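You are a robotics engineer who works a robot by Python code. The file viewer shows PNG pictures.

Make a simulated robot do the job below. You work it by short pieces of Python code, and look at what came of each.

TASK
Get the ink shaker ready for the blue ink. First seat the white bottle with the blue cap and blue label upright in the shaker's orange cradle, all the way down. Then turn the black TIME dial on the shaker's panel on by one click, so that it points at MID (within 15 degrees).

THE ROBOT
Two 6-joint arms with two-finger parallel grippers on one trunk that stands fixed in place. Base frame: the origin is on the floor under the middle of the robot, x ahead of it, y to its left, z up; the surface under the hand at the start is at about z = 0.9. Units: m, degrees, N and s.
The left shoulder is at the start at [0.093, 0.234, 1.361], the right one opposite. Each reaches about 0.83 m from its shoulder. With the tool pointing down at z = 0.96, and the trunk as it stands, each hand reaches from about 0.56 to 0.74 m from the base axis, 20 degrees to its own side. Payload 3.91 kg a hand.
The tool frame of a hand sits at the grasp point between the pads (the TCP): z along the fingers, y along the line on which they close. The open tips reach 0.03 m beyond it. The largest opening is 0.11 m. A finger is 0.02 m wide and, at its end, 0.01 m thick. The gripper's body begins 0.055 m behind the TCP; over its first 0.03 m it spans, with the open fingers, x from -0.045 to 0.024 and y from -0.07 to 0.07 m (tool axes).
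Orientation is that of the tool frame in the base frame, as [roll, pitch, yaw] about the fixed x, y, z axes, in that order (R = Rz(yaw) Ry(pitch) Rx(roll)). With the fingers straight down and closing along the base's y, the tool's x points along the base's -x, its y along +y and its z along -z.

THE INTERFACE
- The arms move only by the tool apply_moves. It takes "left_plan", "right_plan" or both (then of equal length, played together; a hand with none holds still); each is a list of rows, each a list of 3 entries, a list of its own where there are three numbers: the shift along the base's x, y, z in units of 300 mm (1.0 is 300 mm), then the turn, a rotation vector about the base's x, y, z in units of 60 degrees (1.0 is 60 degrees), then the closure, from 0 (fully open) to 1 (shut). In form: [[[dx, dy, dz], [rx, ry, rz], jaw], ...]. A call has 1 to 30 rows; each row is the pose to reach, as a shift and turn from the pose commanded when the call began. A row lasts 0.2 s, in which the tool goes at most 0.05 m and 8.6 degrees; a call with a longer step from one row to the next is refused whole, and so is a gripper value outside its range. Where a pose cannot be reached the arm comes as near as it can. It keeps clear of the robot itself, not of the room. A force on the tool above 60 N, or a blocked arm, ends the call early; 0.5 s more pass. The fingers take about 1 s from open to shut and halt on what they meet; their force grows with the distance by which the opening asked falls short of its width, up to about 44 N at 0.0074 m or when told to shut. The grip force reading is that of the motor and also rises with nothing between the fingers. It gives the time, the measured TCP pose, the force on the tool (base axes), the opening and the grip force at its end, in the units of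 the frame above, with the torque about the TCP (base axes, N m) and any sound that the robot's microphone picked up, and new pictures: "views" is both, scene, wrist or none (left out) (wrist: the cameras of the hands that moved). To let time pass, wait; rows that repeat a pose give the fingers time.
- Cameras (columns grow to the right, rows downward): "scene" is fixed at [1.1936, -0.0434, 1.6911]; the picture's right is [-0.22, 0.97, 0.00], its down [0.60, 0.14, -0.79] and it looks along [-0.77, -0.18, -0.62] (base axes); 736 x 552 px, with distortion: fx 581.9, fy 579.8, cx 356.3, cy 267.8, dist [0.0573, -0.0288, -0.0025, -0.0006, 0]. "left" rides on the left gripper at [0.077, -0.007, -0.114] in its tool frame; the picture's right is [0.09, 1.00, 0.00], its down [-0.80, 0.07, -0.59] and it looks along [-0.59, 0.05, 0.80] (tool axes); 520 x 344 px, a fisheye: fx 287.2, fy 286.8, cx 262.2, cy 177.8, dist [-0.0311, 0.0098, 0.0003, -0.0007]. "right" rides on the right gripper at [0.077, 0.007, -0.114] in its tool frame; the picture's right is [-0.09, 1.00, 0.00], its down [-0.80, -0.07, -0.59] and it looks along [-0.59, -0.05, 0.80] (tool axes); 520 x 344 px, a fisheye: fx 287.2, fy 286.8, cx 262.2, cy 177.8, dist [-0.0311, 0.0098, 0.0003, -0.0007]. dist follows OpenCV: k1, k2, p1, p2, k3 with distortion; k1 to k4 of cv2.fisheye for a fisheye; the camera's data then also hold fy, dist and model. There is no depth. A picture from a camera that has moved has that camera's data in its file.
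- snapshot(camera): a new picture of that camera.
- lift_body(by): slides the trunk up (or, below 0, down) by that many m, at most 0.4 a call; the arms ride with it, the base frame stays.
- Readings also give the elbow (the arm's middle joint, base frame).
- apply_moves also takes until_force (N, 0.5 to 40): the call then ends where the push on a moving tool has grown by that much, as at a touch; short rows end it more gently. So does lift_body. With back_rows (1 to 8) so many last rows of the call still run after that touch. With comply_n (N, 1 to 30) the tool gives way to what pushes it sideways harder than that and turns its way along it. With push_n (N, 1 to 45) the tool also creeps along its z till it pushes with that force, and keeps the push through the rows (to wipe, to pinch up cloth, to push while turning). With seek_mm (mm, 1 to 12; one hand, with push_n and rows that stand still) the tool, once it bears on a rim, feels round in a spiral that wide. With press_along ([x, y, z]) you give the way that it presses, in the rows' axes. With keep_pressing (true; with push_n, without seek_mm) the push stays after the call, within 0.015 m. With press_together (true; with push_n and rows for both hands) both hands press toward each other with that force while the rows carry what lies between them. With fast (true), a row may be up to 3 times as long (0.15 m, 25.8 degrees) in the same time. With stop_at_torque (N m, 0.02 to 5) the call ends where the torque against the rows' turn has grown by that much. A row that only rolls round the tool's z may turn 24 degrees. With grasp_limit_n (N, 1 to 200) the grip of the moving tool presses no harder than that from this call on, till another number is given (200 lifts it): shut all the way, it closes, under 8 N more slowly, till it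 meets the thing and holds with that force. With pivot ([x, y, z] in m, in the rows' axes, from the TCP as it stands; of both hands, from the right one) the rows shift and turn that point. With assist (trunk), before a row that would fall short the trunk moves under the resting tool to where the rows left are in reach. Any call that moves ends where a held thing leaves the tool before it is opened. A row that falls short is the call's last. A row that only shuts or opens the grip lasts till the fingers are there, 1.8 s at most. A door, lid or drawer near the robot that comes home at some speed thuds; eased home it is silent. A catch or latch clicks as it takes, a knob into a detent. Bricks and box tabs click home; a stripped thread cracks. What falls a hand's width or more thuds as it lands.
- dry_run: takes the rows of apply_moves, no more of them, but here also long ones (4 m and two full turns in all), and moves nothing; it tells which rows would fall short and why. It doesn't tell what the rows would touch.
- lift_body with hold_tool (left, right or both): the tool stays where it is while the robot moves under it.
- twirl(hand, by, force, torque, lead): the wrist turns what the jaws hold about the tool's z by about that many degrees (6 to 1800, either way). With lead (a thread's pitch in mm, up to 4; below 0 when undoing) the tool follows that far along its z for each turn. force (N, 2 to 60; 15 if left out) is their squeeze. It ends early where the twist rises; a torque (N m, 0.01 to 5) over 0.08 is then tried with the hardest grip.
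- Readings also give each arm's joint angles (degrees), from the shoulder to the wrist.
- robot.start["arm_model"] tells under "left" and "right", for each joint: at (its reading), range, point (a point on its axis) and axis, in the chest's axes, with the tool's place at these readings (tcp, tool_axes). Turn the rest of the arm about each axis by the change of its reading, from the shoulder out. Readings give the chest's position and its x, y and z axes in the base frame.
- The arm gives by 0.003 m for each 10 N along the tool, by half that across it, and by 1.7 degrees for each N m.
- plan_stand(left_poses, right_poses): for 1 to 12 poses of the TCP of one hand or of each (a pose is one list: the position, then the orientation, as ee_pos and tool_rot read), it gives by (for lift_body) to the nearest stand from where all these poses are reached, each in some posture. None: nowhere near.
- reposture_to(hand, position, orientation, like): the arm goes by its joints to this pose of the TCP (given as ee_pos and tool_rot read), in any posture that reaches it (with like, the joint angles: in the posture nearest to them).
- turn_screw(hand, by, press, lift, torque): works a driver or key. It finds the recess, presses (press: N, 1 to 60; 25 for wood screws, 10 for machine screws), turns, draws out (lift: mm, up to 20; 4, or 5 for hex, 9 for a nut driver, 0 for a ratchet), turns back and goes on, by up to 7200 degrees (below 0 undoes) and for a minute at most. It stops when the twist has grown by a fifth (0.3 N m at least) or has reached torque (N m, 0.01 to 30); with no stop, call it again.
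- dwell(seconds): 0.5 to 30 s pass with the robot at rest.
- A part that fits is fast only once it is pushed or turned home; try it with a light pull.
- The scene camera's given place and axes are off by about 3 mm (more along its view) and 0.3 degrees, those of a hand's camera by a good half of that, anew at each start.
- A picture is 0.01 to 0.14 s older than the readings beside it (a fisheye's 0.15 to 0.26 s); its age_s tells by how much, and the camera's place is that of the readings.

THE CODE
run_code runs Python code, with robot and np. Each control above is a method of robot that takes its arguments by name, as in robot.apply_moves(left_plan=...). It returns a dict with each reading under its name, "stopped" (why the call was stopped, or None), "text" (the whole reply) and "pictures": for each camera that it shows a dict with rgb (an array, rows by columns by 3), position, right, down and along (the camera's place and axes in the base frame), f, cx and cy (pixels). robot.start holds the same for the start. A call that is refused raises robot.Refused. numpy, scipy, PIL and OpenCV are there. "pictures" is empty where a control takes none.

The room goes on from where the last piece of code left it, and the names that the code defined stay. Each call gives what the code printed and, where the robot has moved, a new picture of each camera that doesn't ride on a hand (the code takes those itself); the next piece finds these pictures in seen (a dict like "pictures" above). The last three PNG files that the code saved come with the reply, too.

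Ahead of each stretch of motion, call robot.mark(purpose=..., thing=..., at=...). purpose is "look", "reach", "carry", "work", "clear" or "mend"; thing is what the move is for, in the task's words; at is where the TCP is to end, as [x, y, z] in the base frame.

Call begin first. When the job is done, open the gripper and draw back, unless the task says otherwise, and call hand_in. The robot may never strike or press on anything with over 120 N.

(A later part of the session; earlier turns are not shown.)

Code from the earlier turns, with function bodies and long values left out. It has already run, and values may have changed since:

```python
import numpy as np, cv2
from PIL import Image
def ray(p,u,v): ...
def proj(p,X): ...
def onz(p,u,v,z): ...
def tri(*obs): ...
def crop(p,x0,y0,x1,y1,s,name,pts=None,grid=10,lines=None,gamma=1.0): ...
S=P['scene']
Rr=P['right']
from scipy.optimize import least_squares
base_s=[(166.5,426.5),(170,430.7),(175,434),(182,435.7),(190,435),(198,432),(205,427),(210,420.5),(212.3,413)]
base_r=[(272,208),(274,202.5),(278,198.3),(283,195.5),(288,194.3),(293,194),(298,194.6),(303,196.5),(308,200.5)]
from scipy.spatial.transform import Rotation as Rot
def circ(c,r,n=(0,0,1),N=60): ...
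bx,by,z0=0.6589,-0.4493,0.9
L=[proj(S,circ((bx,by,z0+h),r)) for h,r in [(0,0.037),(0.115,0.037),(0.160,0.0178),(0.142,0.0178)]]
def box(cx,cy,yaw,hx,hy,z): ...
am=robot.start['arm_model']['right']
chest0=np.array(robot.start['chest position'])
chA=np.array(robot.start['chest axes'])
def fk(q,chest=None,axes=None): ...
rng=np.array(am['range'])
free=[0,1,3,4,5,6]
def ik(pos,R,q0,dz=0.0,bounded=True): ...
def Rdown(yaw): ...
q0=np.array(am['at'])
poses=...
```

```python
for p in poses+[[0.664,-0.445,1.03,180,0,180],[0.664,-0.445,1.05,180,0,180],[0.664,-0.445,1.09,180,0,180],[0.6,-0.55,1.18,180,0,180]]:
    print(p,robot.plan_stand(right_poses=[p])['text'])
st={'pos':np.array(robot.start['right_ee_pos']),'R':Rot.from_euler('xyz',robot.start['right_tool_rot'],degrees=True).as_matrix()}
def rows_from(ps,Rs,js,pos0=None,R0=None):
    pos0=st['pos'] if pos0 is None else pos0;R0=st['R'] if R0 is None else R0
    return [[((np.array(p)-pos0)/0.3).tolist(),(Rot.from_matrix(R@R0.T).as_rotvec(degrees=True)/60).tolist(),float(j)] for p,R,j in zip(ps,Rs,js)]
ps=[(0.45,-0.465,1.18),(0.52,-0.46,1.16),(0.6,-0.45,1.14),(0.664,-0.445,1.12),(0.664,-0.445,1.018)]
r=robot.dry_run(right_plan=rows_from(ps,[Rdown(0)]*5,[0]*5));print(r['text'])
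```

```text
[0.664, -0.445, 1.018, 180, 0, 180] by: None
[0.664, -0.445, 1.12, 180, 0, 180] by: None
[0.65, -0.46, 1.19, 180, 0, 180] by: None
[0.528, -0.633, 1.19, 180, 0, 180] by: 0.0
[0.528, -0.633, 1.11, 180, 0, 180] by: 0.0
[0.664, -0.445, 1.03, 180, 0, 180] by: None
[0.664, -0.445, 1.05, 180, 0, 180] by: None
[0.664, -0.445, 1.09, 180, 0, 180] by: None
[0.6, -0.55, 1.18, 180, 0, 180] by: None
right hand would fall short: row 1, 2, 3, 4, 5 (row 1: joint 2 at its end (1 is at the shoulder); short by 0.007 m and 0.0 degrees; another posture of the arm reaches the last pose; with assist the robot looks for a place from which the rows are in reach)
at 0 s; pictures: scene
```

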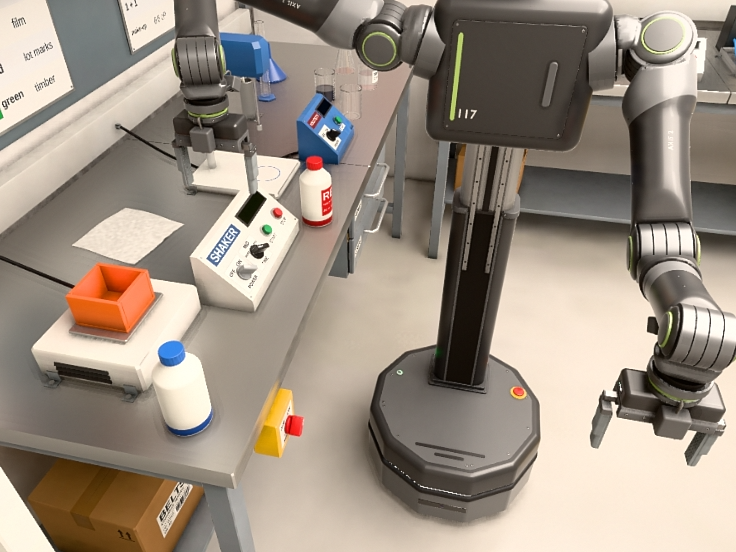

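```python
def Rtilt(yaw,th): return Rot.from_euler('z',yaw,degrees=True).as_matrix()@Rot.from_euler('y',-th,degrees=True).as_matrix()@np.diag([-1.,1,-1])
def eul(R): return Rot.from_matrix(R).as_euler('xyz',degrees=True).round(2).tolist()
qd=np.array([55,30,0,45,23,-95,-13.])
for dz in [0,0.05]:
  for th in [10,20,30]:
    print('dz',dz,'th',th, Rtilt(0,th)[:,2])
    q=qd
    for n,p,yw in [('above',(0.63,-0.435,1.12),-20),('grasp',(0.664,-0.445,1.015),-20),('lift',(0.655,-0.46,1.16),-20),('mid',(0.6,-0.55,1.195),-30),('over',(0.528,-0.633,1.185),-40),('seat',(0.528,-0.633,1.105),-40),('out',(0.50,-0.61,1.20),-40)]:
        q,e,er,pts=ik(np.array(p),Rtilt(yw,th),q,dz)
        print('  ',n,q.round(0),round(e,4),round(er,1),pts[3].round(3), robot.plan_stand(right_poses=[[*p,*eul(Rtilt(yw,th))]])['text'] if dz==0 else '')
# dial
nrm=np.array([0,0.0804,0.0889]);nrm/=np.linalg.norm(nrm);up=np.array([0,-nrm[2],nrm[1]]);rt=np.cross(up,nrm)
print(nrm,up,rt)
def onplane(p,u,v,P0,n):
    o,d=ray(p,u,v);return o+d*((P0-o)@n)/(d@n)
P0=np.array([0.3924,-0.4387,0.9418])
for n,q in [('dial',(256.3,251.3)),('power',(243.3,271.8)),('green',(264.5,230)),('red',(274.8,213)),('MID',(245.6,244)),('SHORT',(247,253.5)),('LONG',(254.5,242))]: print(n,onplane(S,*q,P0,nrm))
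print('redbottle',onz(S,317,219,0.9))
```

```text
dz 0 th 10 [ 0.1736  0.     -0.9848]
   above [  44.   36.    0.   73.   30. -110.   19.] 0.0 0.0 [ 0.337 -0.416  1.18 ] by: 0.0
   grasp [ 45.  31.   0.  52.  24. -91.  12.] 0.0 0.0 [ 0.348 -0.386  1.168] by: -0.1
   lift [  52.   38.    0.   63.   29. -109.   14.] 0.0 0.0 [ 0.363 -0.417  1.223] by: 0.0
   mid [  48.   51.    0.   65.   39. -111.   20.] 0.0 0.0 [ 0.319 -0.482  1.247] by: 0.0
   over [  37.   64.    0.   68.   51. -106.   26.] 0.0 0.0 [ 0.244 -0.538  1.261] by: 0.0
   seat [ 30.  60.   0.  66.  49. -97.  25.] 0.0 0.0 [ 0.233 -0.528  1.223] by: 0.0
   out [  30.   70.    0.   79.   60. -107.   34.] 0.0 0.0 [ 0.21  -0.555  1.271] by: 0.0
dz 0 th 20 [ 0.342   0.     -0.9397]
   above [  39.   37.    0.   82.   29. -103.   22.] 0.0 0.0 [ 0.314 -0.425  1.16 ] by: 0.0
   grasp [ 38.  31.   0.  64.  22. -85.  16.] 0.0 0.0 [ 0.319 -0.394  1.14 ] by: -0.1
   lift [  46.   39.    0.   74.   30. -103.   18.] 0.0 0.0 [ 0.339 -0.43   1.198] by: 0.0
   mid [  42.   53.    0.   76.   40. -104.   25.] 0.0 0.0 [ 0.292 -0.496  1.23 ] by: 0.0
   over [ 29.  68.   0.  78.  53. -96.  32.] 0.0 0.0 [ 0.21  -0.551  1.258] by: 0.0
   seat [ 23.  62.   0.  76.  48. -88.  32.] 0.0 0.0 [ 0.2   -0.539  1.218] by: 0.0
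   out [ 23.  74.   0.  88.  60. -96.  40.] 0.0 0.0 [ 0.177 -0.567  1.279] by: 0.0
dz 0 th 30 [ 0.5    0.    -0.866]
   above [ 34.  37.   0.  90.  26. -96.  25.] 0.0 0.0 [ 0.289 -0.431  1.142] by: 0.0
   grasp [ 33.  30.   0.  72.  19. -77.  19.] 0.0 0.0 [ 0.291 -0.397  1.117] by: -0.1
   lift [ 41.  40.   0.  82.  28. -96.  21.] 0.0 0.0 [ 0.315 -0.439  1.177] by: 0.0
   mid [ 36.  55.   0.  85.  39. -96.  29.] 0.0 0.0 [ 0.264 -0.508  1.217] by: 0.0
   over [ 21.  71.   0.  86.  51. -86.  39.] 0.0 0.0 [ 0.179 -0.562  1.26 ] by: 0.0
   seat [ 16.  64.   0.  84.  44. -79.  38.] 0.0 0.0 [ 0.171 -0.547  1.214] by: 0.0
   out [ 15.  78.   0.  96.  57. -85.  47.] 0.0 0.0 [ 0.147 -0.576  1.292] by: 0.0
dz 0.05 th 10 [ 0.1736  0.     -0.9848]
   above [  41.   34.    0.   70.   28. -104.   18.] 0.0 0.0 [ 0.326 -0.408  1.209] 
   grasp [ 45.  29.   0.  44.  22. -82.  10.] 0.0 0.0 [ 0.348 -0.375  1.21 ] 
   lift [  48.   36.    0.   61.   28. -103.   14.] 0.0 0.0 [ 0.353 -0.413  1.249] 
   mid [  44.   49.    0.   65.   38. -106.   20.] 0.0 0.0 [ 0.308 -0.478  1.272] 
   over [  32.   62.    0.   67.   50. -100.   26.] 0.0 0.0 [ 0.236 -0.533  1.288] 
   seat [ 28.  56.   0.  63.  46. -92.  24.] 0.0 0.0 [ 0.231 -0.518  1.251] 
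   out [  25.   67.    0.   79.   58. -102.   34.] 0.0 0.0 [ 0.201 -0.55   1.296] 
dz 0.05 th 20 [ 0.342   0.     -0.9397]
   above [ 35.  34.   0.  80.  26. -97.  21.] 0.0 0.0 [ 0.3   -0.416  1.188] 
   grasp [ 37.  28.   0.  57.  21. -77.  14.] 0.0 0.0 [ 0.315 -0.382  1.179] 
   lift [ 42.  37.   0.  72.  28. -97.  17.] 0.0 0.0 [ 0.327 -0.423  1.224] 
   mid [ 37.  51.   0.  76.  39. -99.  25.] 0.0 0.0 [ 0.28  -0.491  1.255] 
   over [ 25.  64.   0.  77.  50. -91.  32.] 0.0 0.0 [ 0.203 -0.545  1.283] 
   seat [ 21.  58.   0.  73.  45. -83.  30.] 0.0 0.0 [ 0.198 -0.527  1.242] 
   out [ 18.  70.   0.  88.  57. -92.  40.] 0.0 0.0 [ 0.17  -0.561  1.301] 
dz 0.05 th 30 [ 0.5    0.    -0.866]
   above [ 30.  34.   0.  87.  23. -89.  23.] 0.0 0.0 [ 0.274 -0.42   1.17 ] 
   grasp [ 31.  28.   0.  65.  17. -70.  17.] 0.0 0.0 [ 0.286 -0.385  1.155] 
   lift [ 36.  38.   0.  81.  26. -90.  21.] 0.0 0.0 [ 0.302 -0.431  1.203] 
   mid [ 31.  52.   0.  84.  36. -91.  29.] 0.0 0.0 [ 0.252 -0.501  1.242] 
   over [ 18.  67.   0.  85.  47. -82.  39.] 0.0 0.0 [ 0.173 -0.553  1.282] 
   seat [ 14.  59.   0.  81.  40. -74.  37.] 0.0 0.0 [ 0.169 -0.532  1.235] 
   out [ 11.  73.   0.  95.  52. -82.  47.] 0.0 0.0 [ 0.143 -0.569  1.308] 
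[0.     0.6708 0.7417] [ 0.     -0.7417  0.6708] [-1.  0.  0.]
dial [ 0.2812 -0.4669  0.9673]
power [ 0.353  -0.4673  0.9677]
green [ 0.2106 -0.4737  0.9735]
red [ 0.1409 -0.4742  0.9739]
MID [ 0.2848 -0.4869  0.9854]
SHORT [ 0.3045 -0.4772  0.9766]
LONG [ 0.2621 -0.477   0.9764]
redbottle [ 0.035  -0.4081  0.9   ]
at 0 s; pictures: scene
```

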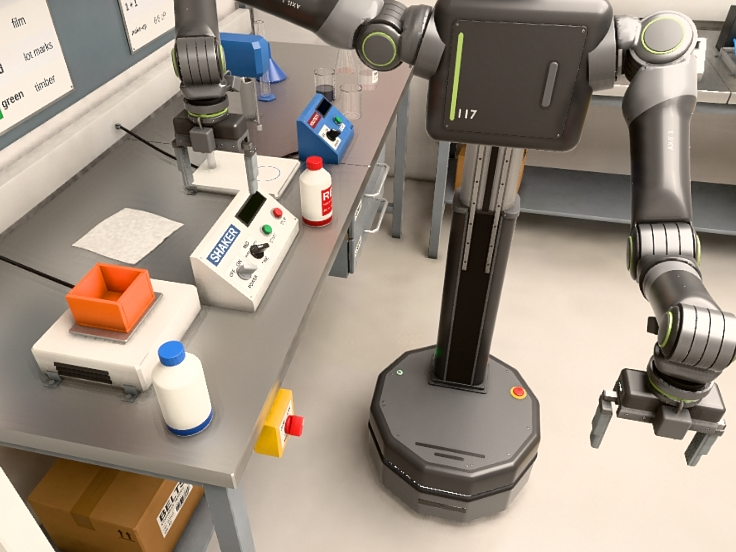

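```python
D0=np.array([0.281,-0.465,0.968])
def Rdial(a,sgn=-1):
    b=np.cos(np.radians(a))*up+np.sin(np.radians(a))*rt
    x=sgn*b;z=-nrm;return np.stack([x,np.cross(z,x),z],1)
for dz in [0,0.085]:
  for sgn in [-1,1]:
    q=np.array([-10,40,0,110,0,-40,90.*(-sgn)])
    for h,a in [(0.15,-60),(0.04,-60),(0.04,-30),(0.04,0),(0.12,0)]:
        p=D0+h*nrm
        q,e,er,pts=ik(p,Rdial(a,sgn),q,dz)
        print(dz,sgn,h,a,q.round(0),round(e,4),round(er,1),'elbow',pts[3].round(3),'wrist',pts[5].round(3),robot.plan_stand(right_poses=[[*p,*eul(Rdial(a,sgn))]])['text'] if dz==0 else '')
qa,e,er,pts=ik(np.array([0.61,-0.427,1.13]),Rtilt(-20,20),qd)
print(qa,e,er)
for t in np.linspace(0,1,9):
    p,R,pts=fk(q0+(qa-q0)*t);print(round(t,2),p.round(3),R[:,2].round(2),pts[3].round(3))
```

```text
0 -1 0.15 -60 [  -8.   58.    0.  144.   52. -115.   69.] 0.0247 31.1 elbow [ 0.066 -0.534  1.169] wrist [ 0.273 -0.351  1.26 ] by: None
0 -1 0.04 -60 [ -14.   20.    0.  132.  -25. -115.   20.] 0.0003 0.6 elbow [ 0.012 -0.355  1.032] wrist [ 0.279 -0.31   1.138] by: 0.0
0 -1 0.04 -30 [ -14.   20.    0.  132.  -25. -115.   50.] 0.0003 0.6 elbow [ 0.012 -0.355  1.032] wrist [ 0.279 -0.31   1.138] by: 0.0
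0 -1 0.04 0 [ -14.   20.    0.  132.  -25. -115.   80.] 0.0003 0.6 elbow [ 0.012 -0.355  1.032] wrist [ 0.279 -0.31   1.138] by: 0.0
0 -1 0.12 0 [  -9.    1.    0.  142.  -51. -115.   57.] 0.0025 4.6 elbow [ 0.045 -0.24   1.006] wrist [ 0.272 -0.246  1.187] by: None
0 1 0.15 -60 [  -8.   58.    0.  144.   52. -115. -111.] 0.0247 31.1 elbow [ 0.066 -0.534  1.169] wrist [ 0.273 -0.351  1.26 ] by: None
0 1 0.04 -60 [ -14.   20.    0.  132.  -25. -115. -160.] 0.0003 0.6 elbow [ 0.012 -0.355  1.032] wrist [ 0.279 -0.31   1.138] by: 0.0
0 1 0.04 -30 [ -14.   20.    0.  132.  -25. -115. -130.] 0.0003 0.6 elbow [ 0.012 -0.355  1.032] wrist [ 0.279 -0.31   1.138] by: 0.0
0 1 0.04 0 [ -14.   20.    0.  132.  -25. -115. -100.] 0.0003 0.6 elbow [ 0.012 -0.355  1.032] wrist [ 0.279 -0.31   1.138] by: 0.0
0 1 0.12 0 [  -9.    1.    0.  142.  -51. -115. -123.] 0.0025 4.6 elbow [ 0.045 -0.239  1.006] wrist [ 0.272 -0.246  1.187] by: None
0.085 -1 0.15 -60 [ -14.   -4.    0.  133.  -49. -107.    5.] 0.0 0.0 elbow [ 0.02  -0.208  1.096] wrist [ 0.281 -0.237  1.22 ] 
0.085 -1 0.04 -60 [-18.  14.   0. 117. -29. -98.  25.] 0.0 0.0 elbow [-0.008 -0.317  1.11 ] wrist [ 0.281 -0.311  1.139] 
0.085 -1 0.04 -30 [-18.  14.   0. 117. -29. -98.  55.] 0.0 0.0 elbow [-0.008 -0.317  1.11 ] wrist [ 0.281 -0.311  1.139] 
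0.085 -1 0.04 0 [-18.  14.   0. 117. -29. -98.  85.] 0.0 0.0 elbow [-0.008 -0.317  1.11 ] wrist [ 0.281 -0.311  1.139] 
0.085 -1 0.12 0 [ -15.    2.    0.  129.  -42. -106.   72.] 0.0 0.0 elbow [ 0.009 -0.245  1.097] wrist [ 0.281 -0.257  1.198] 
0.085 1 0.15 -60 [ -14.   -3.    0.  133.  -47. -108. -172.] 0.0016 2.4 elbow [ 0.02  -0.215  1.095] wrist [ 0.281 -0.24   1.221] 
0.085 1 0.04 -60 [ -18.   14.    0.  117.  -29.  -98. -155.] 0.0 0.0 elbow [-0.008 -0.317  1.11 ] wrist [ 0.281 -0.311  1.139] 
0.085 1 0.04 -30 [ -18.   14.    0.  117.  -29.  -98. -125.] 0.0 0.0 elbow [-0.008 -0.317  1.11 ] wrist [ 0.281 -0.311  1.139] 
0.085 1 0.04 0 [-18.  14.   0. 117. -29. -98. -95.] 0.0 0.0 elbow [-0.008 -0.317  1.11 ] wrist [ 0.281 -0.311  1.139] 
0.085 1 0.12 0 [ -15.    2.    0.  129.  -42. -106. -108.] 0.0 0.0 elbow [ 0.009 -0.245  1.097] wrist [ 0.281 -0.257  1.198] 
[  36.9266   38.0822    0.       88.7015   30.7494 -106.7871   25.0372] 1.3469443700392997e-11 5.0320075407400786e-09
0.0 [ 0.365 -0.469  1.195] [ 0. -0. -1.] [ 0.102 -0.564  1.468]
0.12 [ 0.393 -0.493  1.192] [ 0.11 -0.03 -0.99] [ 0.097 -0.578  1.418]
0.25 [ 0.421 -0.512  1.186] [ 0.2  -0.05 -0.98] [ 0.103 -0.583  1.365]
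0.38 [ 0.45  -0.523  1.176] [ 0.27 -0.08 -0.96] [ 0.119 -0.58   1.314]
0.5 [ 0.48  -0.526  1.164] [ 0.32 -0.1  -0.94] [ 0.145 -0.567  1.267]
0.62 [ 0.511 -0.518  1.152] [ 0.35 -0.11 -0.93] [ 0.178 -0.545  1.225]
0.75 [ 0.544 -0.499  1.14 ] [ 0.35 -0.12 -0.93] [ 0.217 -0.515  1.192]
0.88 [ 0.576 -0.467  1.132] [ 0.34 -0.12 -0.93] [ 0.258 -0.476  1.169]
1.0 [ 0.606 -0.424  1.13 ] [ 0.32 -0.12 -0.94] [ 0.299 -0.43   1.156]
at 0 s; pictures: scene
```

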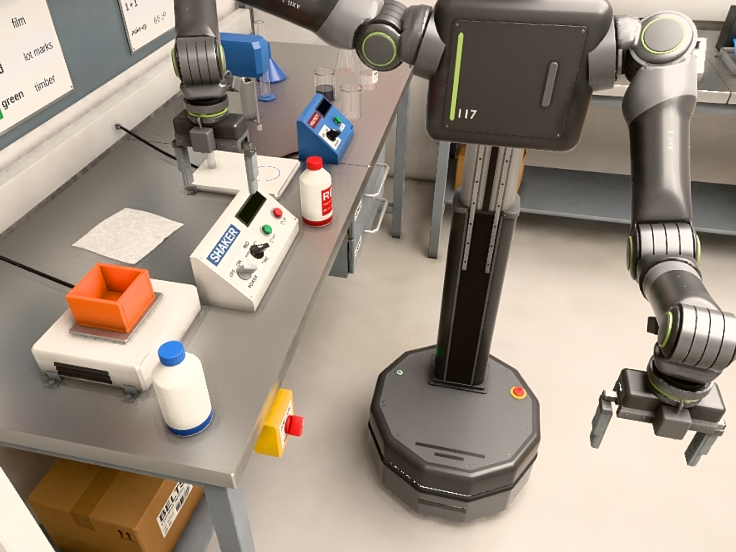

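```python
Rg=Rtilt(-38,20); zt=Rg[:,2]; rad=np.array([np.cos(np.radians(-38)),np.sin(np.radians(-38)),0])
B=np.array([0.664,-0.445,0.902])
G=B+[0,0,0.115]-0.005*rad
pre=G-0.13*zt
qa,e,er,pts=ik(pre,Rg,qd);print(pre,qa,e)
print(ik(G,Rg,qa)[:3])
for t in np.linspace(0,1,6):
    p,R,pts=fk(q0+(qa-q0)*t);print(round(t,2),p.round(3),pts[3].round(3))
robot.mark(purpose='reach',thing='white bottle with the blue cap',at=G.tolist())
r=robot.reposture_to(hand='right',position=pre.tolist(),orientation=eul(Rg),like=qa.tolist())
print(r['text'])
def snap(c): return robot.snapshot(camera=c)['pictures'][c]
W1=snap('right');S1=snap('scene')
Image.fromarray(W1['rgb']).resize((1560,1032),Image.BICUBIC).save('a.png')
```

```text
[ 0.625  -0.4145  1.1392] [  41.759    32.7709    0.       85.2299   19.5527 -111.616    39.2287] 9.451370167243416e-12
(array([ 39.1955,  28.5029,   0.    ,  64.2867,  14.6088, -88.7056,  34.0592]), np.float64(5.822536250809397e-12), np.float64(1.880111765523978e-09))
0.0 [ 0.365 -0.469  1.195] [ 0.102 -0.564  1.468]
0.2 [ 0.414 -0.512  1.19 ] [ 0.101 -0.583  1.38 ]
0.4 [ 0.465 -0.536  1.175] [ 0.131 -0.575  1.293]
0.6 [ 0.518 -0.53   1.154] [ 0.187 -0.541  1.221]
0.8 [ 0.572 -0.489  1.139] [ 0.258 -0.48   1.175]
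1.0 [ 0.621 -0.412  1.139] [ 0.328 -0.398  1.159]
t: 3.9
left_ee_pos: [0.6429, 0.2333, 1.0229]
left_tool_rot: [179.9, -0.1, 180.0]
left_force: [-0.2, -0.6, -0.3]
left_wrist_torque: [0.0, 0.0, 0.02]
left_grip_width: 0.11
left_finger_force: 0.1
left_joint angles: [46.4, 10.3, 0.0, 65.4, 12.2, -110.5, 7.3]
left_elbow: [0.3592, 0.266, 1.1335]
right_ee_pos: [0.6252, -0.4142, 1.1389]
right_tool_rot: [180.0, 19.9, 142.2]
right_force: [-0.3, -0.4, 0.6]
right_wrist_torque: [0.01, 0.01, 0.0]
right_grip_width: 0.1098
right_finger_force: 0.1
right_joint angles: [41.9, 33.3, 0.0, 86.1, 20.2, -112.3, 39.4]
right_elbow: [0.3268, -0.4037, 1.1576]
trunk travel left (down, up): [-0.85, 0.09]
chest position: [0.0063, -0.0005, 1.3518]
chest axes: [[1.0, 0.0, -0.005], [0.0, 1.0, 0.0008], [0.005, -0.0008, 1.0]]
at 4 s; pictures: scene, a.png
```

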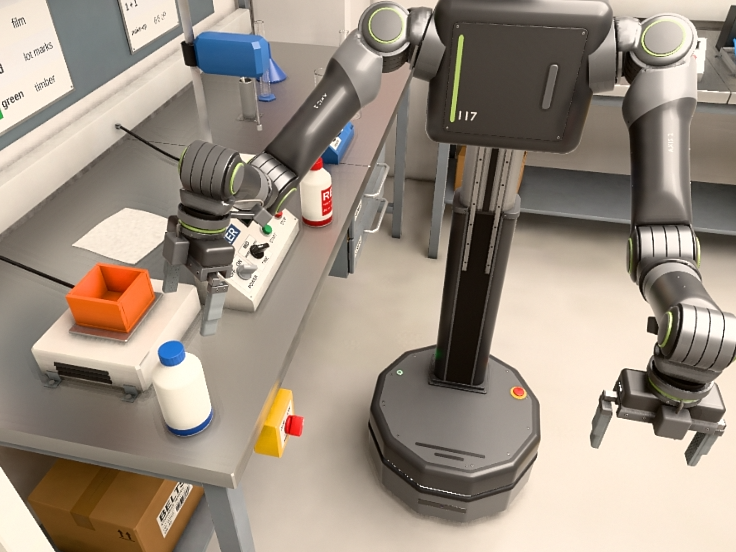

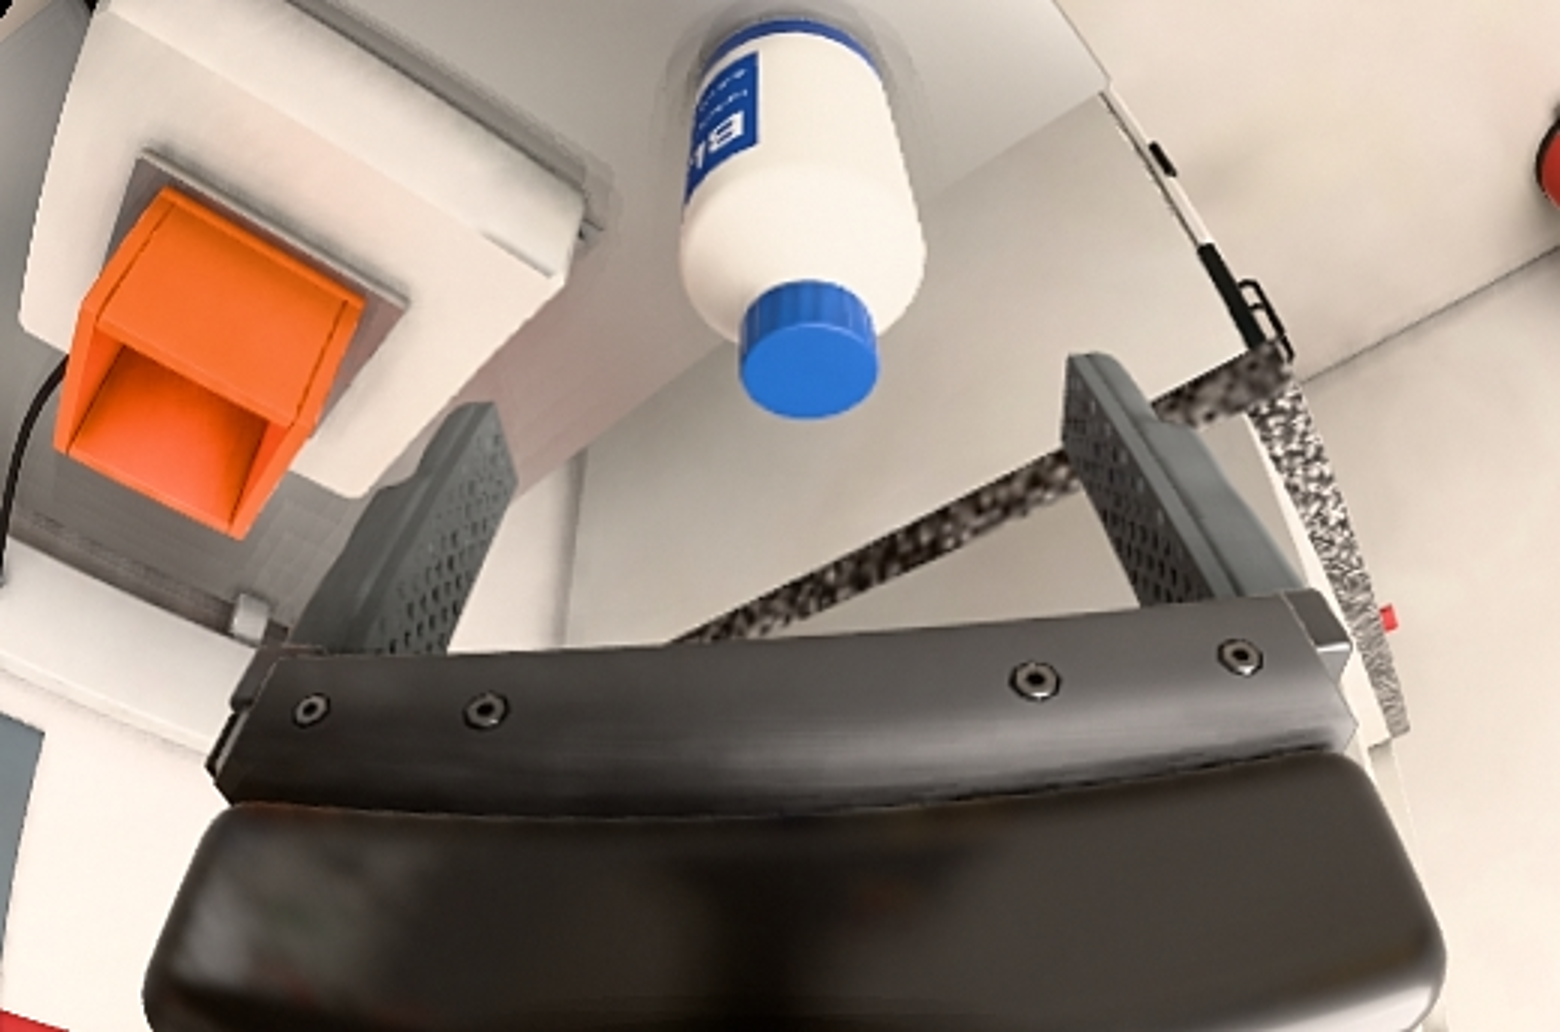

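```python
last=r
crop(W1,10,40,145,190,8,'a.png',gamma=1.5)
crop(W1,215,0,320,150,8,'b.png')
print({k:v for k,v in W1.items() if k!='rgb'})
```

```text
{'position': array([ 0.539 , -0.341 ,  1.2182]), 'right': array([0.6753, 0.737 , 0.0299]), 'down': array([ 0.3921, -0.3929,  0.8319]), 'along': array([ 0.6247, -0.55  , -0.5542]), 'f': 287.2, 'cx': 262.2, 'cy': 177.8, 'fy': 286.8, 'dist': array([-0.0311,  0.0098,  0.0003, -0.0007]), 'model': 'fisheye', 'age_s': 0.216}
at 4 s; pictures: a.png, b.png
```

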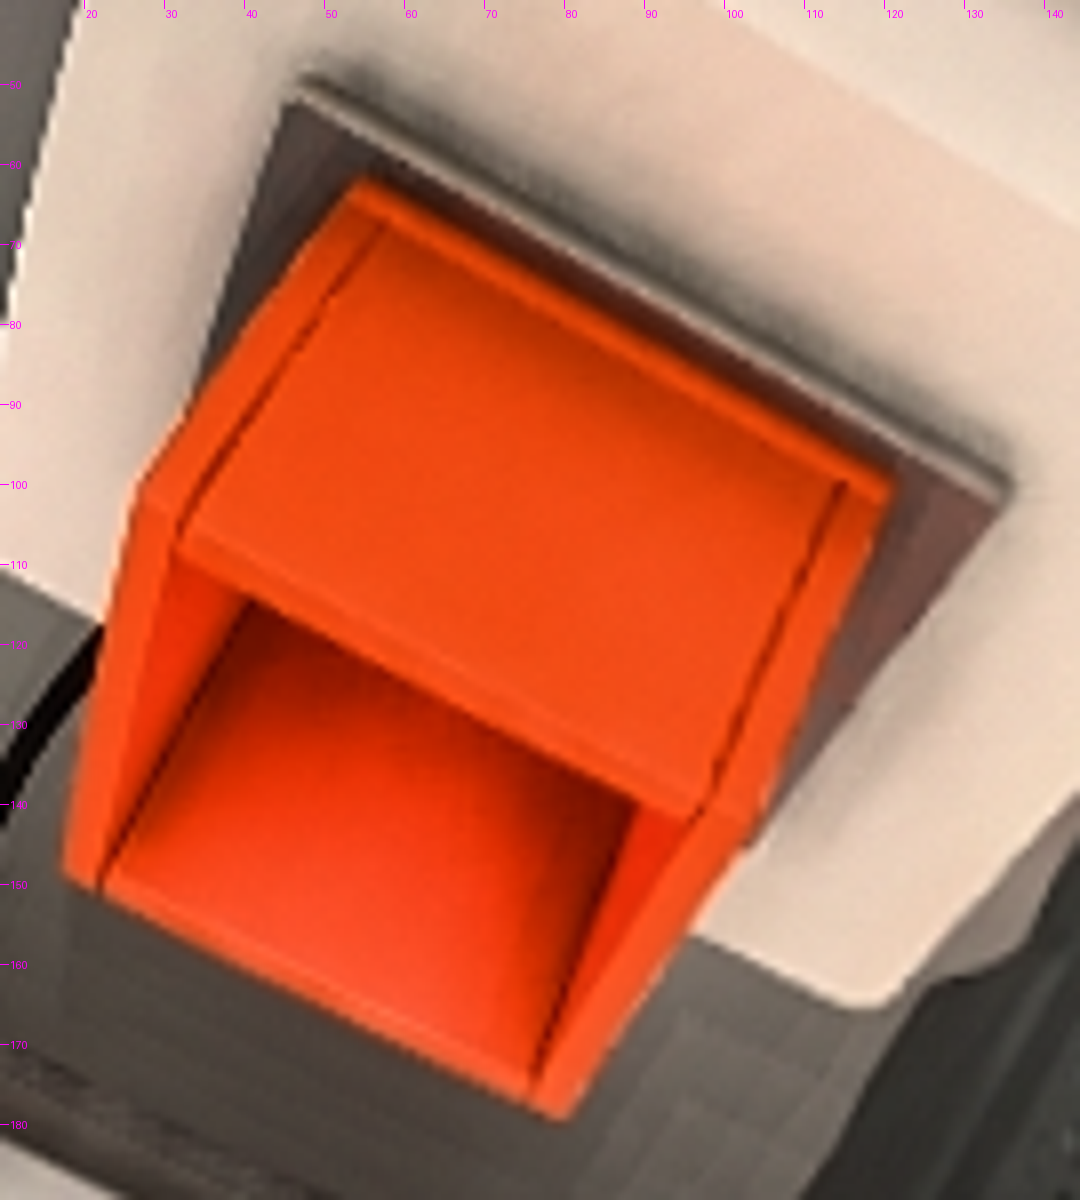

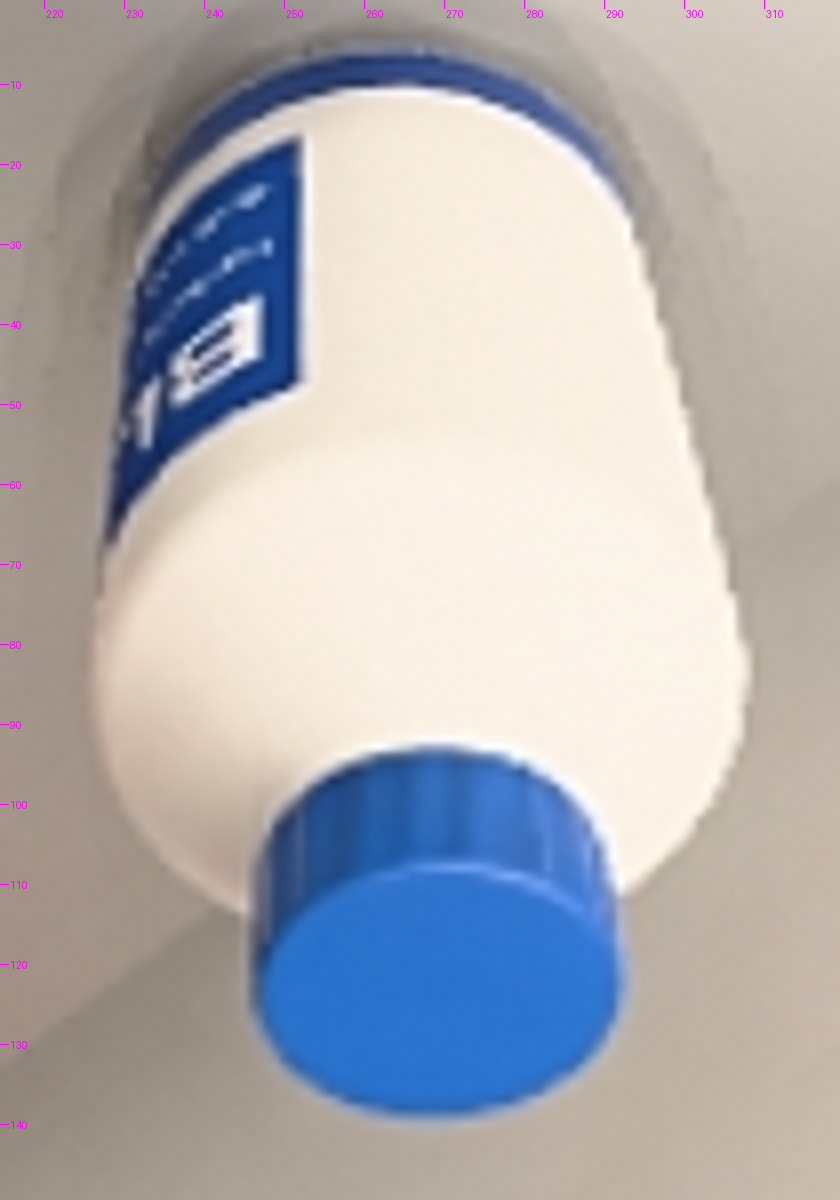

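```python
def adj(p,e):
    q=dict(p);A=np.stack([p['right'],p['down'],p['along']],1).astype(float)
    U,_,Vt=np.linalg.svd(A);A=U@Vt
    q['position']=np.array(p['position'])+A@e[:3]
    A2=A@Rot.from_rotvec(e[3:6]).as_matrix()
    q['right'],q['down'],q['along']=A2.T
    return q
def cdist(p,c,r,pts,n=(0,0,1)):
    C=proj(p,circ(c,r,n,N=121));out=[]
    a=C[:-1];d=C[1:]-C[:-1];m=C.mean(0)
    for q in pts:
        t=np.clip(((q-a)*d).sum(1)/(d*d).sum(1),0,1);F=a+t[:,None]*d;D=np.linalg.norm(F-q,axis=1);i=D.argmin()
        out.append(D[i]*np.sign(np.linalg.norm(q-m)-np.linalg.norm(F[i]-m)))
    return out
views={'S':S,'W0':Rr,'W1':W1}
cr_obs=[('S','ot',[(147.3,269.3),(96,261.5),(64.3,295.8),(118.7,304)]),('S','it',[(140.5,271.7),(99,265.3),(72.5,293.7),(115.7,300.3)]),('S','ob',[(154.7,296),None,(75.3,324.5),(127.5,332.6)]),('S','ib',[None,(107.7,290.2),None,None]),
 ('W0','ot',[(179.7,182.3),None,None,None]),('W0','it',[(174.2,187.5),None,None,None]),('W0','ob',[(189,153),None,None,(203.5,207)]),
 ('W1','ot',[(26.3,100),(17,148.3),(80,180),(104.5,141)]),('W1','it',[(31,108.5),(23,147.5),(76.7,174),(96,142.3)]),('W1','ob',[(54.7,61),None,None,(121.5,100)])]
bo_obs=[('S','base',base_s),('W0','base',base_r),('W1','base',[(234,23),(239,15.5),(246,10),(254,6.8),(263,5.7),(272,6.8),(280,10),(287,16),(292,23)]),
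 ('S','cap',[(157.5,351),(160,345),(166,341),(173,339.8),(179,341.3),(182.8,346),(180,352.5),(174,356.3),(167,357.6),(161,356)]),
 ('W1','cap',[(246,122),(249,130.5),(257,137),(268,139.3),(280,137),(289,130),(292.6,121),(288,113),(279,108.5),(269,107.3),(259,109.3),(251,114)])]
pt_obs={'sTL':[('S',(200.7,257.3)),('W0',(214.4,96.8))],'sBL':[('S',(250.6,296.2)),('W0',(290.3,70.6))],'lTL':[('S',(205.5,258.1)),('W0',(219.8,91))],'lBL':[('S',(216.1,266.2)),('W0',(237.6,84.2))]}
def solveBA(verbose=True):
    wn=[k for k in views if k!='S'];pn=list(pt_obs)
    def unpack(x):
        V={'S':adj(S,x[0:6])}
        for i,k in enumerate(wn): V[k]=adj(views[k],x[6:12]+x[26+6*i:32+6*i])
        return V,x[12:20],x[20:26],x[26+6*len(wn):].reshape(-1,3)
    def f(x):
        V,c,b,X=unpack(x);res=[]
        for v,k,pts in cr_obs:
            h=c[3] if k[0]=='o' else c[4];z={'ot':c[5],'it':c[5],'ob':c[6],'ib':c[7]}[k]
            Pp=proj(V[v],box(c[0],c[1],c[2],h,h,z))
            for i,q in enumerate(pts):
                if q is not None: res+=list((Pp[i]-q)/0.6)
        for v,k,pts in bo_obs:
            res+=list(np.array(cdist(V[v],(b[0],b[1],b[2] if k=='base' else b[3]),b[4] if k=='base' else b[5],np.array(pts,float)))/0.7)
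        for Xi,k in zip(X,pn):
            for v,q in pt_obs[k]: res+=list((proj(V[v],Xi)[0]-q)/0.5)
        res+=list(x[0:3]/[.003,.003,.005])+list(x[3:6]/np.radians(.3))+list(x[6:9]/.0018)+list(x[9:12]/np.radians(.18))
        for i in range(len(wn)): res+=list(x[26+6*i:29+6*i]/.0005)+list(x[29+6*i:32+6*i]/np.radians(.12))
        return np.array(res)
    x0=np.r_[np.zeros(12),.528,-.633,0,.048,.04,1.05,.986,.99,.664,-.445,.902,1.062,.037,.018,np.zeros(6*len(wn)),np.concatenate([tri(*[(views[v],*q) for v,q in pt_obs[k]])[0] for k in pn])]
    s=least_squares(f,x0,x_scale=0.001,loss='soft_l1',f_scale=2)
    sd=np.sqrt(np.diag(np.linalg.inv(s.jac.T@s.jac)))
    V,c,b,X=unpack(s.x)
    if verbose:
        print('rms',np.sqrt(np.mean(s.fun**2)),'max',np.abs(s.fun).max());print('scene err',s.x[:3],np.degrees(s.x[3:6]));print('hand err',s.x[6:9],np.degrees(s.x[9:12]))
        print('cradle',c,sd[12:20]);print('bottle',b,sd[20:26]);print(dict(zip(pn,X)))
    return s.x,V,c,b,dict(zip(pn,X))
xs,V,cr,bo,X=solveBA()
```

```text
rms 0.5083835912748496 max 1.8031107573042013
scene err [-0.      0.0035  0.0057] [-0.2045  0.2169 -0.0027]
hand err [ 0.001   0.0002 -0.0008] [0.1519 0.1415 0.0136]
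cradle [ 0.53   -0.6278  0.0064  0.048   0.0397  1.0438  0.9804  0.9853] [0.0014 0.0017 0.0045 0.0003 0.0003 0.0024 0.0027 0.0031]
bottle [ 0.6654 -0.4403  0.9023  1.0609  0.0365  0.018 ] [0.0015 0.0015 0.0031 0.0022 0.0005 0.0002]
{'sTL': array([ 0.3931, -0.5249,  1.014 ]), 'sBL': array([ 0.3927, -0.4349,  0.9331]), 'lTL': array([ 0.3884, -0.5186,  1.0098]), 'lBL': array([ 0.3879, -0.5001,  0.993 ])}
at 4 s; pictures: none, as the robot has not moved
```

```python
st={'pos':pre.copy(),'R':Rg.copy()}
def brief(r):
    print('stopped',r['stopped'],'t',r['t'],'pos',r['right_ee_pos'],'rot',r['right_tool_rot'],'F',r['right_force'],'T',r['right_wrist_torque'],'w',r['right_grip_width'],'gf',r['right_finger_force'],'q',r['right_joint angles'],'el',r['right_elbow'])
    ex=[l for l in r['text'].split('\n') if not l.startswith(('left_','right_','t:','trunk','chest axes'))]
    print(ex)
def ease(n): t=np.arange(1,n+1)/n; return 0.5-0.5*np.cos(np.pi*t)
def go(ps,Rs,js,**kw):
    r=robot.apply_moves(right_plan=rows_from(ps,Rs,js),**kw)
    if r['stopped'] is None: st['pos']=np.array(ps[-1],float);st['R']=np.array(Rs[-1])
    else: st['pos']=np.array(r['right_ee_pos']);st['R']=Rot.from_euler('xyz',r['right_tool_rot'],degrees=True).as_matrix()
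    brief(r);return r
B=np.array([bo[0],bo[1],0.9015]);G=B+[0,0,0.115]-0.005*rad
ps=[pre+(G-pre)*s for s in ease(7)]
chk=ps+[G+[0,0,0.08],G+[-0.01,-0.015,0.16],np.array([0.6,-0.53,1.19]),np.array([0.526,-0.625,1.18]),np.array([0.526,-0.625,1.10])]
d=robot.dry_run(right_plan=rows_from(chk,[Rg]*len(chk),[0]*len(chk)));print(d['text'])
if 'short' not in d['text'] or 'no row' in d['text'].lower():
    robot.mark(purpose='reach',thing='white bottle with the blue cap',at=G.tolist())
    r=go(ps+[G],[Rg]*8,[0]*7+[1],grasp_limit_n=28)
    W2=snap('right');Image.fromarray(W2['rgb']).resize((1040,688),Image.BICUBIC).save('a.png')
```

```text
every row is in reach
stopped None t 8.2 pos [0.6616, -0.4372, 1.0162] rot [179.9, 20.0, 142.3] F [0.5, 1.0, 0.2] T [0.02, -0.05, 0.03] w 0.0683 gf 25.5 q [39.0, 28.4, 0.0, 66.0, 14.7, -89.6, 34.3] el [0.3213, -0.3792, 1.1368]
["right joints allow a turn about the tool's z of: [130.0, -200.0]", 'chest position: [0.0081, -0.0012, 1.3516]']
at 8 s; pictures: scene, a.png
```

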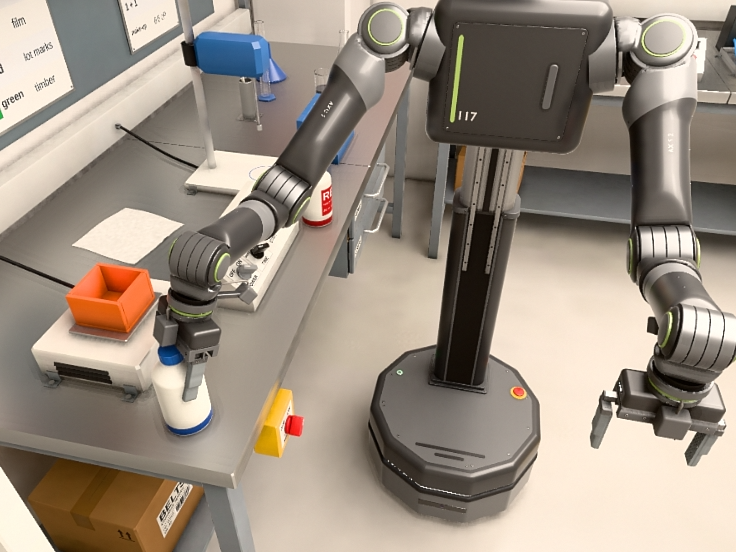

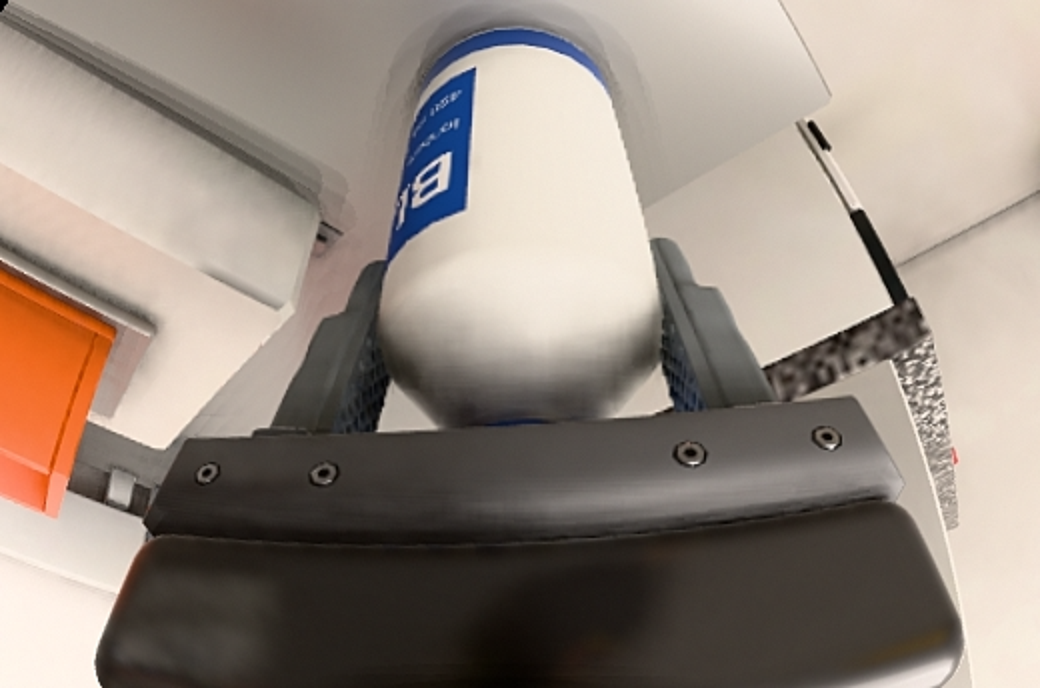

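```python
S2=snap('scene');rG=r
def bottle_lines(p,b,R=np.eye(3)):
    n=R[:,2]
    return [proj(p,circ(np.array(b)+n*h,rr,n)) for h,rr in [(0,bo[4]),(0.114,bo[4]-.0005),(bo[3]-bo[2],bo[5])]]
A2=adj(W2,xs[6:12])
crop(S2,140,325,225,445,9,'a.png',lines=bottle_lines(V['S'],bo[:3]))
crop(W2,180,0,340,220,6,'b.png',lines=bottle_lines(A2,bo[:3]))
crop(W2,0,110,100,275,7,'c.png',lines=[proj(A2,box(*cr[:3],cr[3],cr[3],z)) for z in cr[5:7]])
```

```text
at 8 s; pictures: a.png, b.png, c.png
```

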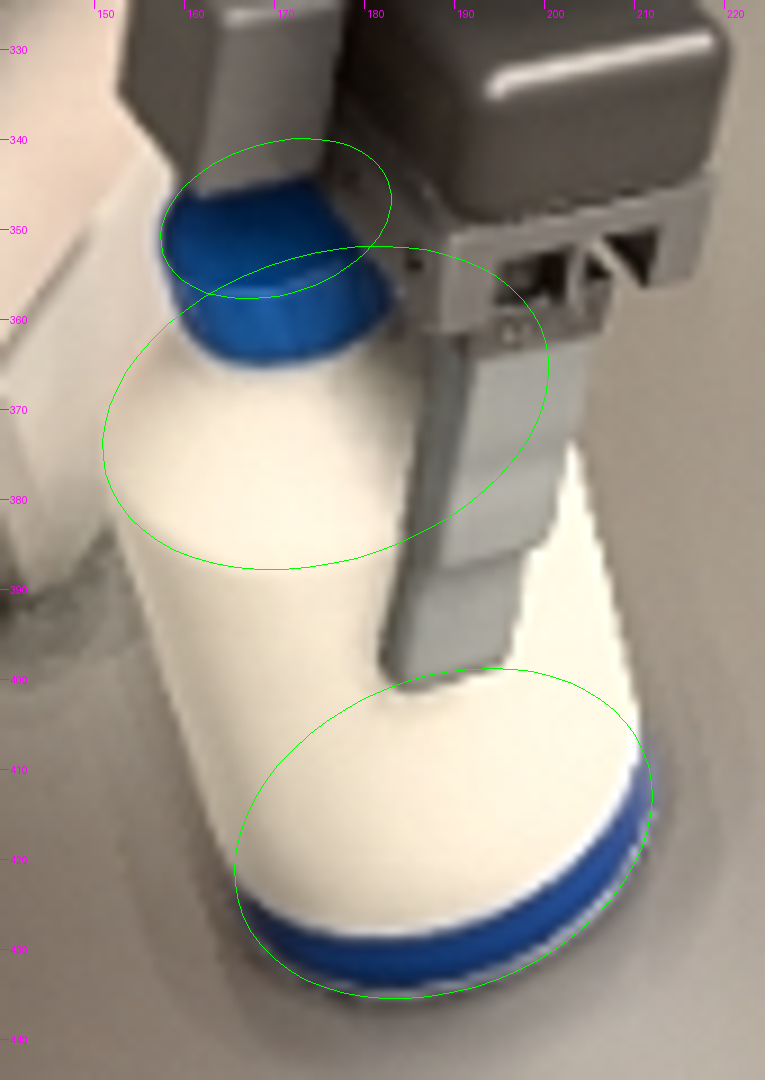

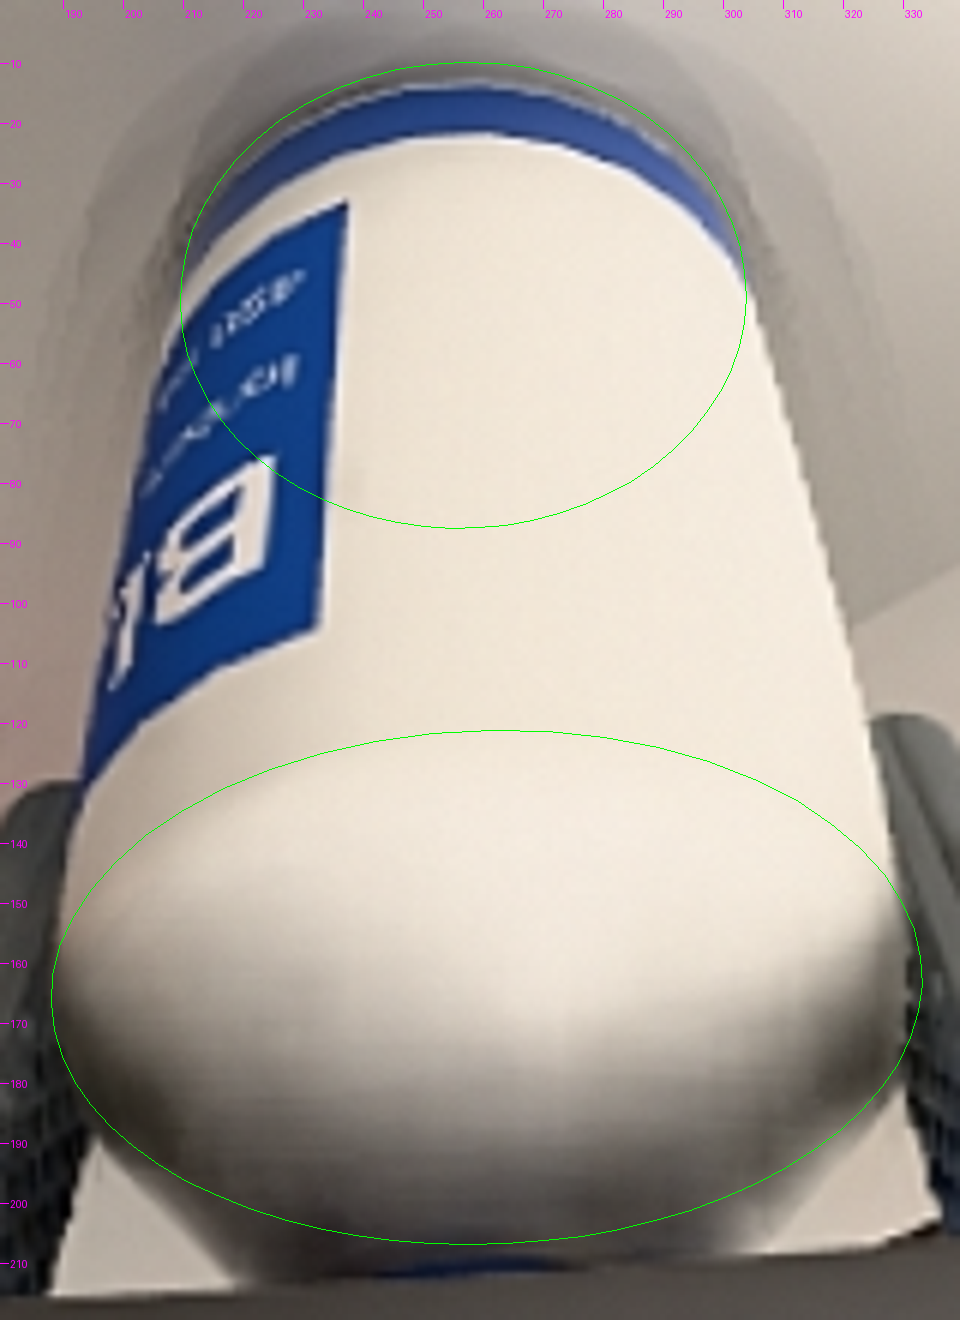

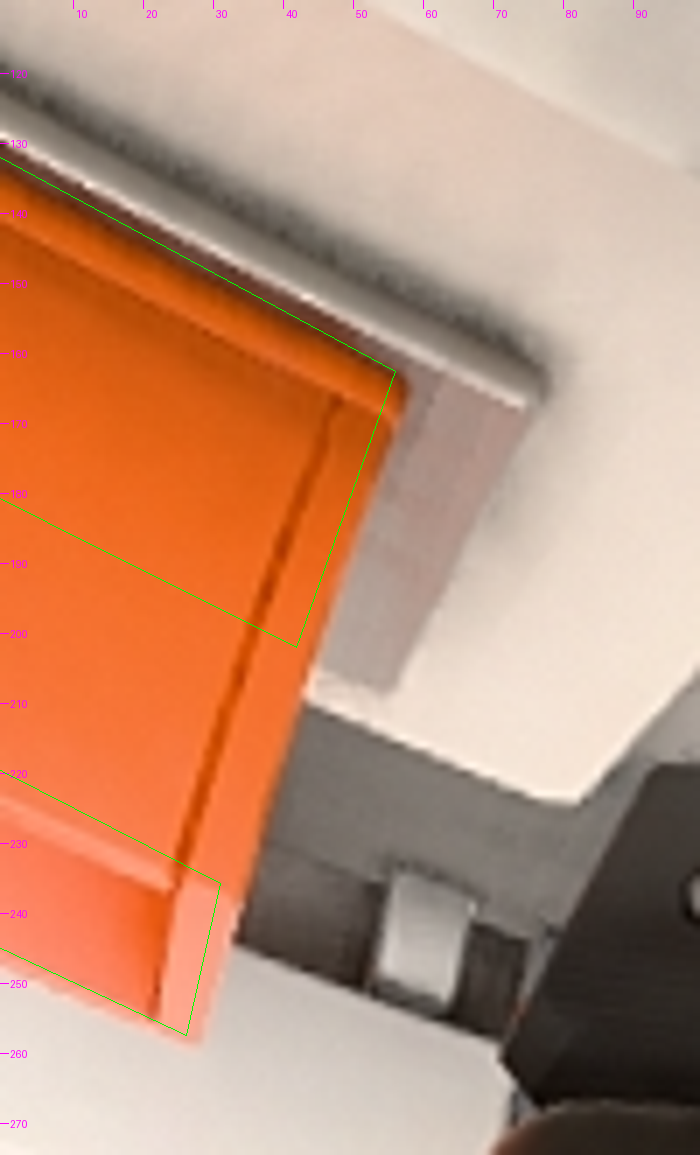

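```python
views['W2']=W2
cr_obs+= [('W2','ob',[None,None,None,(58.3,163.8)]),('W2','ot',[None,None,(28.3,259),(33.5,238)]),('W2','it',[None,None,None,(23.5,237)])]
xs,V,cr,bo,X=solveBA()
off=np.array([bo[0],bo[1],bo[2]])-G   # bottle base from TCP
print(off)
over=np.array([cr[0],cr[1],cr[5]+0.02])-off
def bez(Pts,t):
    Pts=[np.array(p,float) for p in Pts]
    while len(Pts)>1: Pts=[a+(b-a)*t for a,b in zip(Pts[:-1],Pts[1:])]
    return Pts[0]
def bezrows(Pts,n):
    tt=np.linspace(0,1,400);C=np.array([bez(Pts,t) for t in tt]);s=np.r_[0,np.cumsum(np.linalg.norm(np.diff(C,axis=0),axis=1))]
    u=np.arange(1,n+1)/n;e=0.65*ease(n)+0.35*u
    ts=np.interp(e*s[-1],s,tt);return [bez(Pts,t) for t in ts],e
dl=over-G
ps,_=bezrows([G,G+[0,0,0.15],G+[0.4*dl[0],0.4*dl[1],0.20],over],15)
for p in ps: print((p+off).round(3))
d=robot.dry_run(right_plan=rows_from(ps,[Rg]*len(ps),[1]*len(ps)));print(d['text'])
if d['text'].startswith('every row'):
    robot.mark(purpose='carry',thing='white bottle with the blue cap',at=(np.array([cr[0],cr[1],cr[7]])-off).tolist())
    r=go(ps,[Rg]*len(ps),[1]*len(ps))
    W3=snap('right');S3=snap('scene');r3=r;Image.fromarray(W3['rgb']).resize((1040,688),Image.BICUBIC).save('a.png')
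```

```text
rms 0.5317739666191125 max 1.8054715260075227
scene err [-0.0002  0.0037  0.0045] [-0.1797  0.1845  0.0087]
hand err [ 0.0003  0.0005 -0.001 ] [0.0741 0.1408 0.0222]
cradle [ 0.5307 -0.6286  0.0067  0.0481  0.0399  1.0447  0.9809  0.986 ] [0.0014 0.0016 0.0042 0.0003 0.0003 0.0021 0.0023 0.0027]
bottle [ 0.666  -0.441   0.9031  1.0614  0.0365  0.018 ] [0.0014 0.0015 0.0027 0.002  0.0005 0.0002]
{'sTL': array([ 0.3936, -0.5257,  1.0147]), 'sBL': array([ 0.3933, -0.4357,  0.9338]), 'lTL': array([ 0.3889, -0.5194,  1.0105]), 'lBL': array([ 0.3884, -0.5009,  0.9937])}
[ 0.0046 -0.0038 -0.1134]
[ 0.666 -0.441  0.914]
[ 0.665 -0.442  0.929]
[ 0.664 -0.444  0.948]
[ 0.661 -0.447  0.972]
[ 0.656 -0.455  0.997]
[ 0.648 -0.466  1.023]
[ 0.636 -0.483  1.046]
[ 0.62  -0.504  1.063]
[ 0.603 -0.528  1.073]
[ 0.586 -0.552  1.077]
[ 0.571 -0.573  1.077]
[ 0.557 -0.593  1.074]
[ 0.545 -0.608  1.071]
[ 0.537 -0.62   1.067]
[ 0.531 -0.629  1.065]
every row is in reach
stopped None t 12.1 pos [0.525, -0.626, 1.1783] rot [180.0, 19.8, 142.2] F [0.0, 1.0, -5.1] T [0.01, 0.01, -0.02] w 0.0683 gf 25.6 q [27.0, 68.6, 0.0, 80.6, 54.8, -95.8, 32.5] el [0.1993, -0.5544, 1.2563]
["right joints allow a turn about the tool's z of: [140.0, -200.0]", 'chest position: [0.0074, -0.0028, 1.3518]']
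at 12 s; pictures: scene, a.png
```

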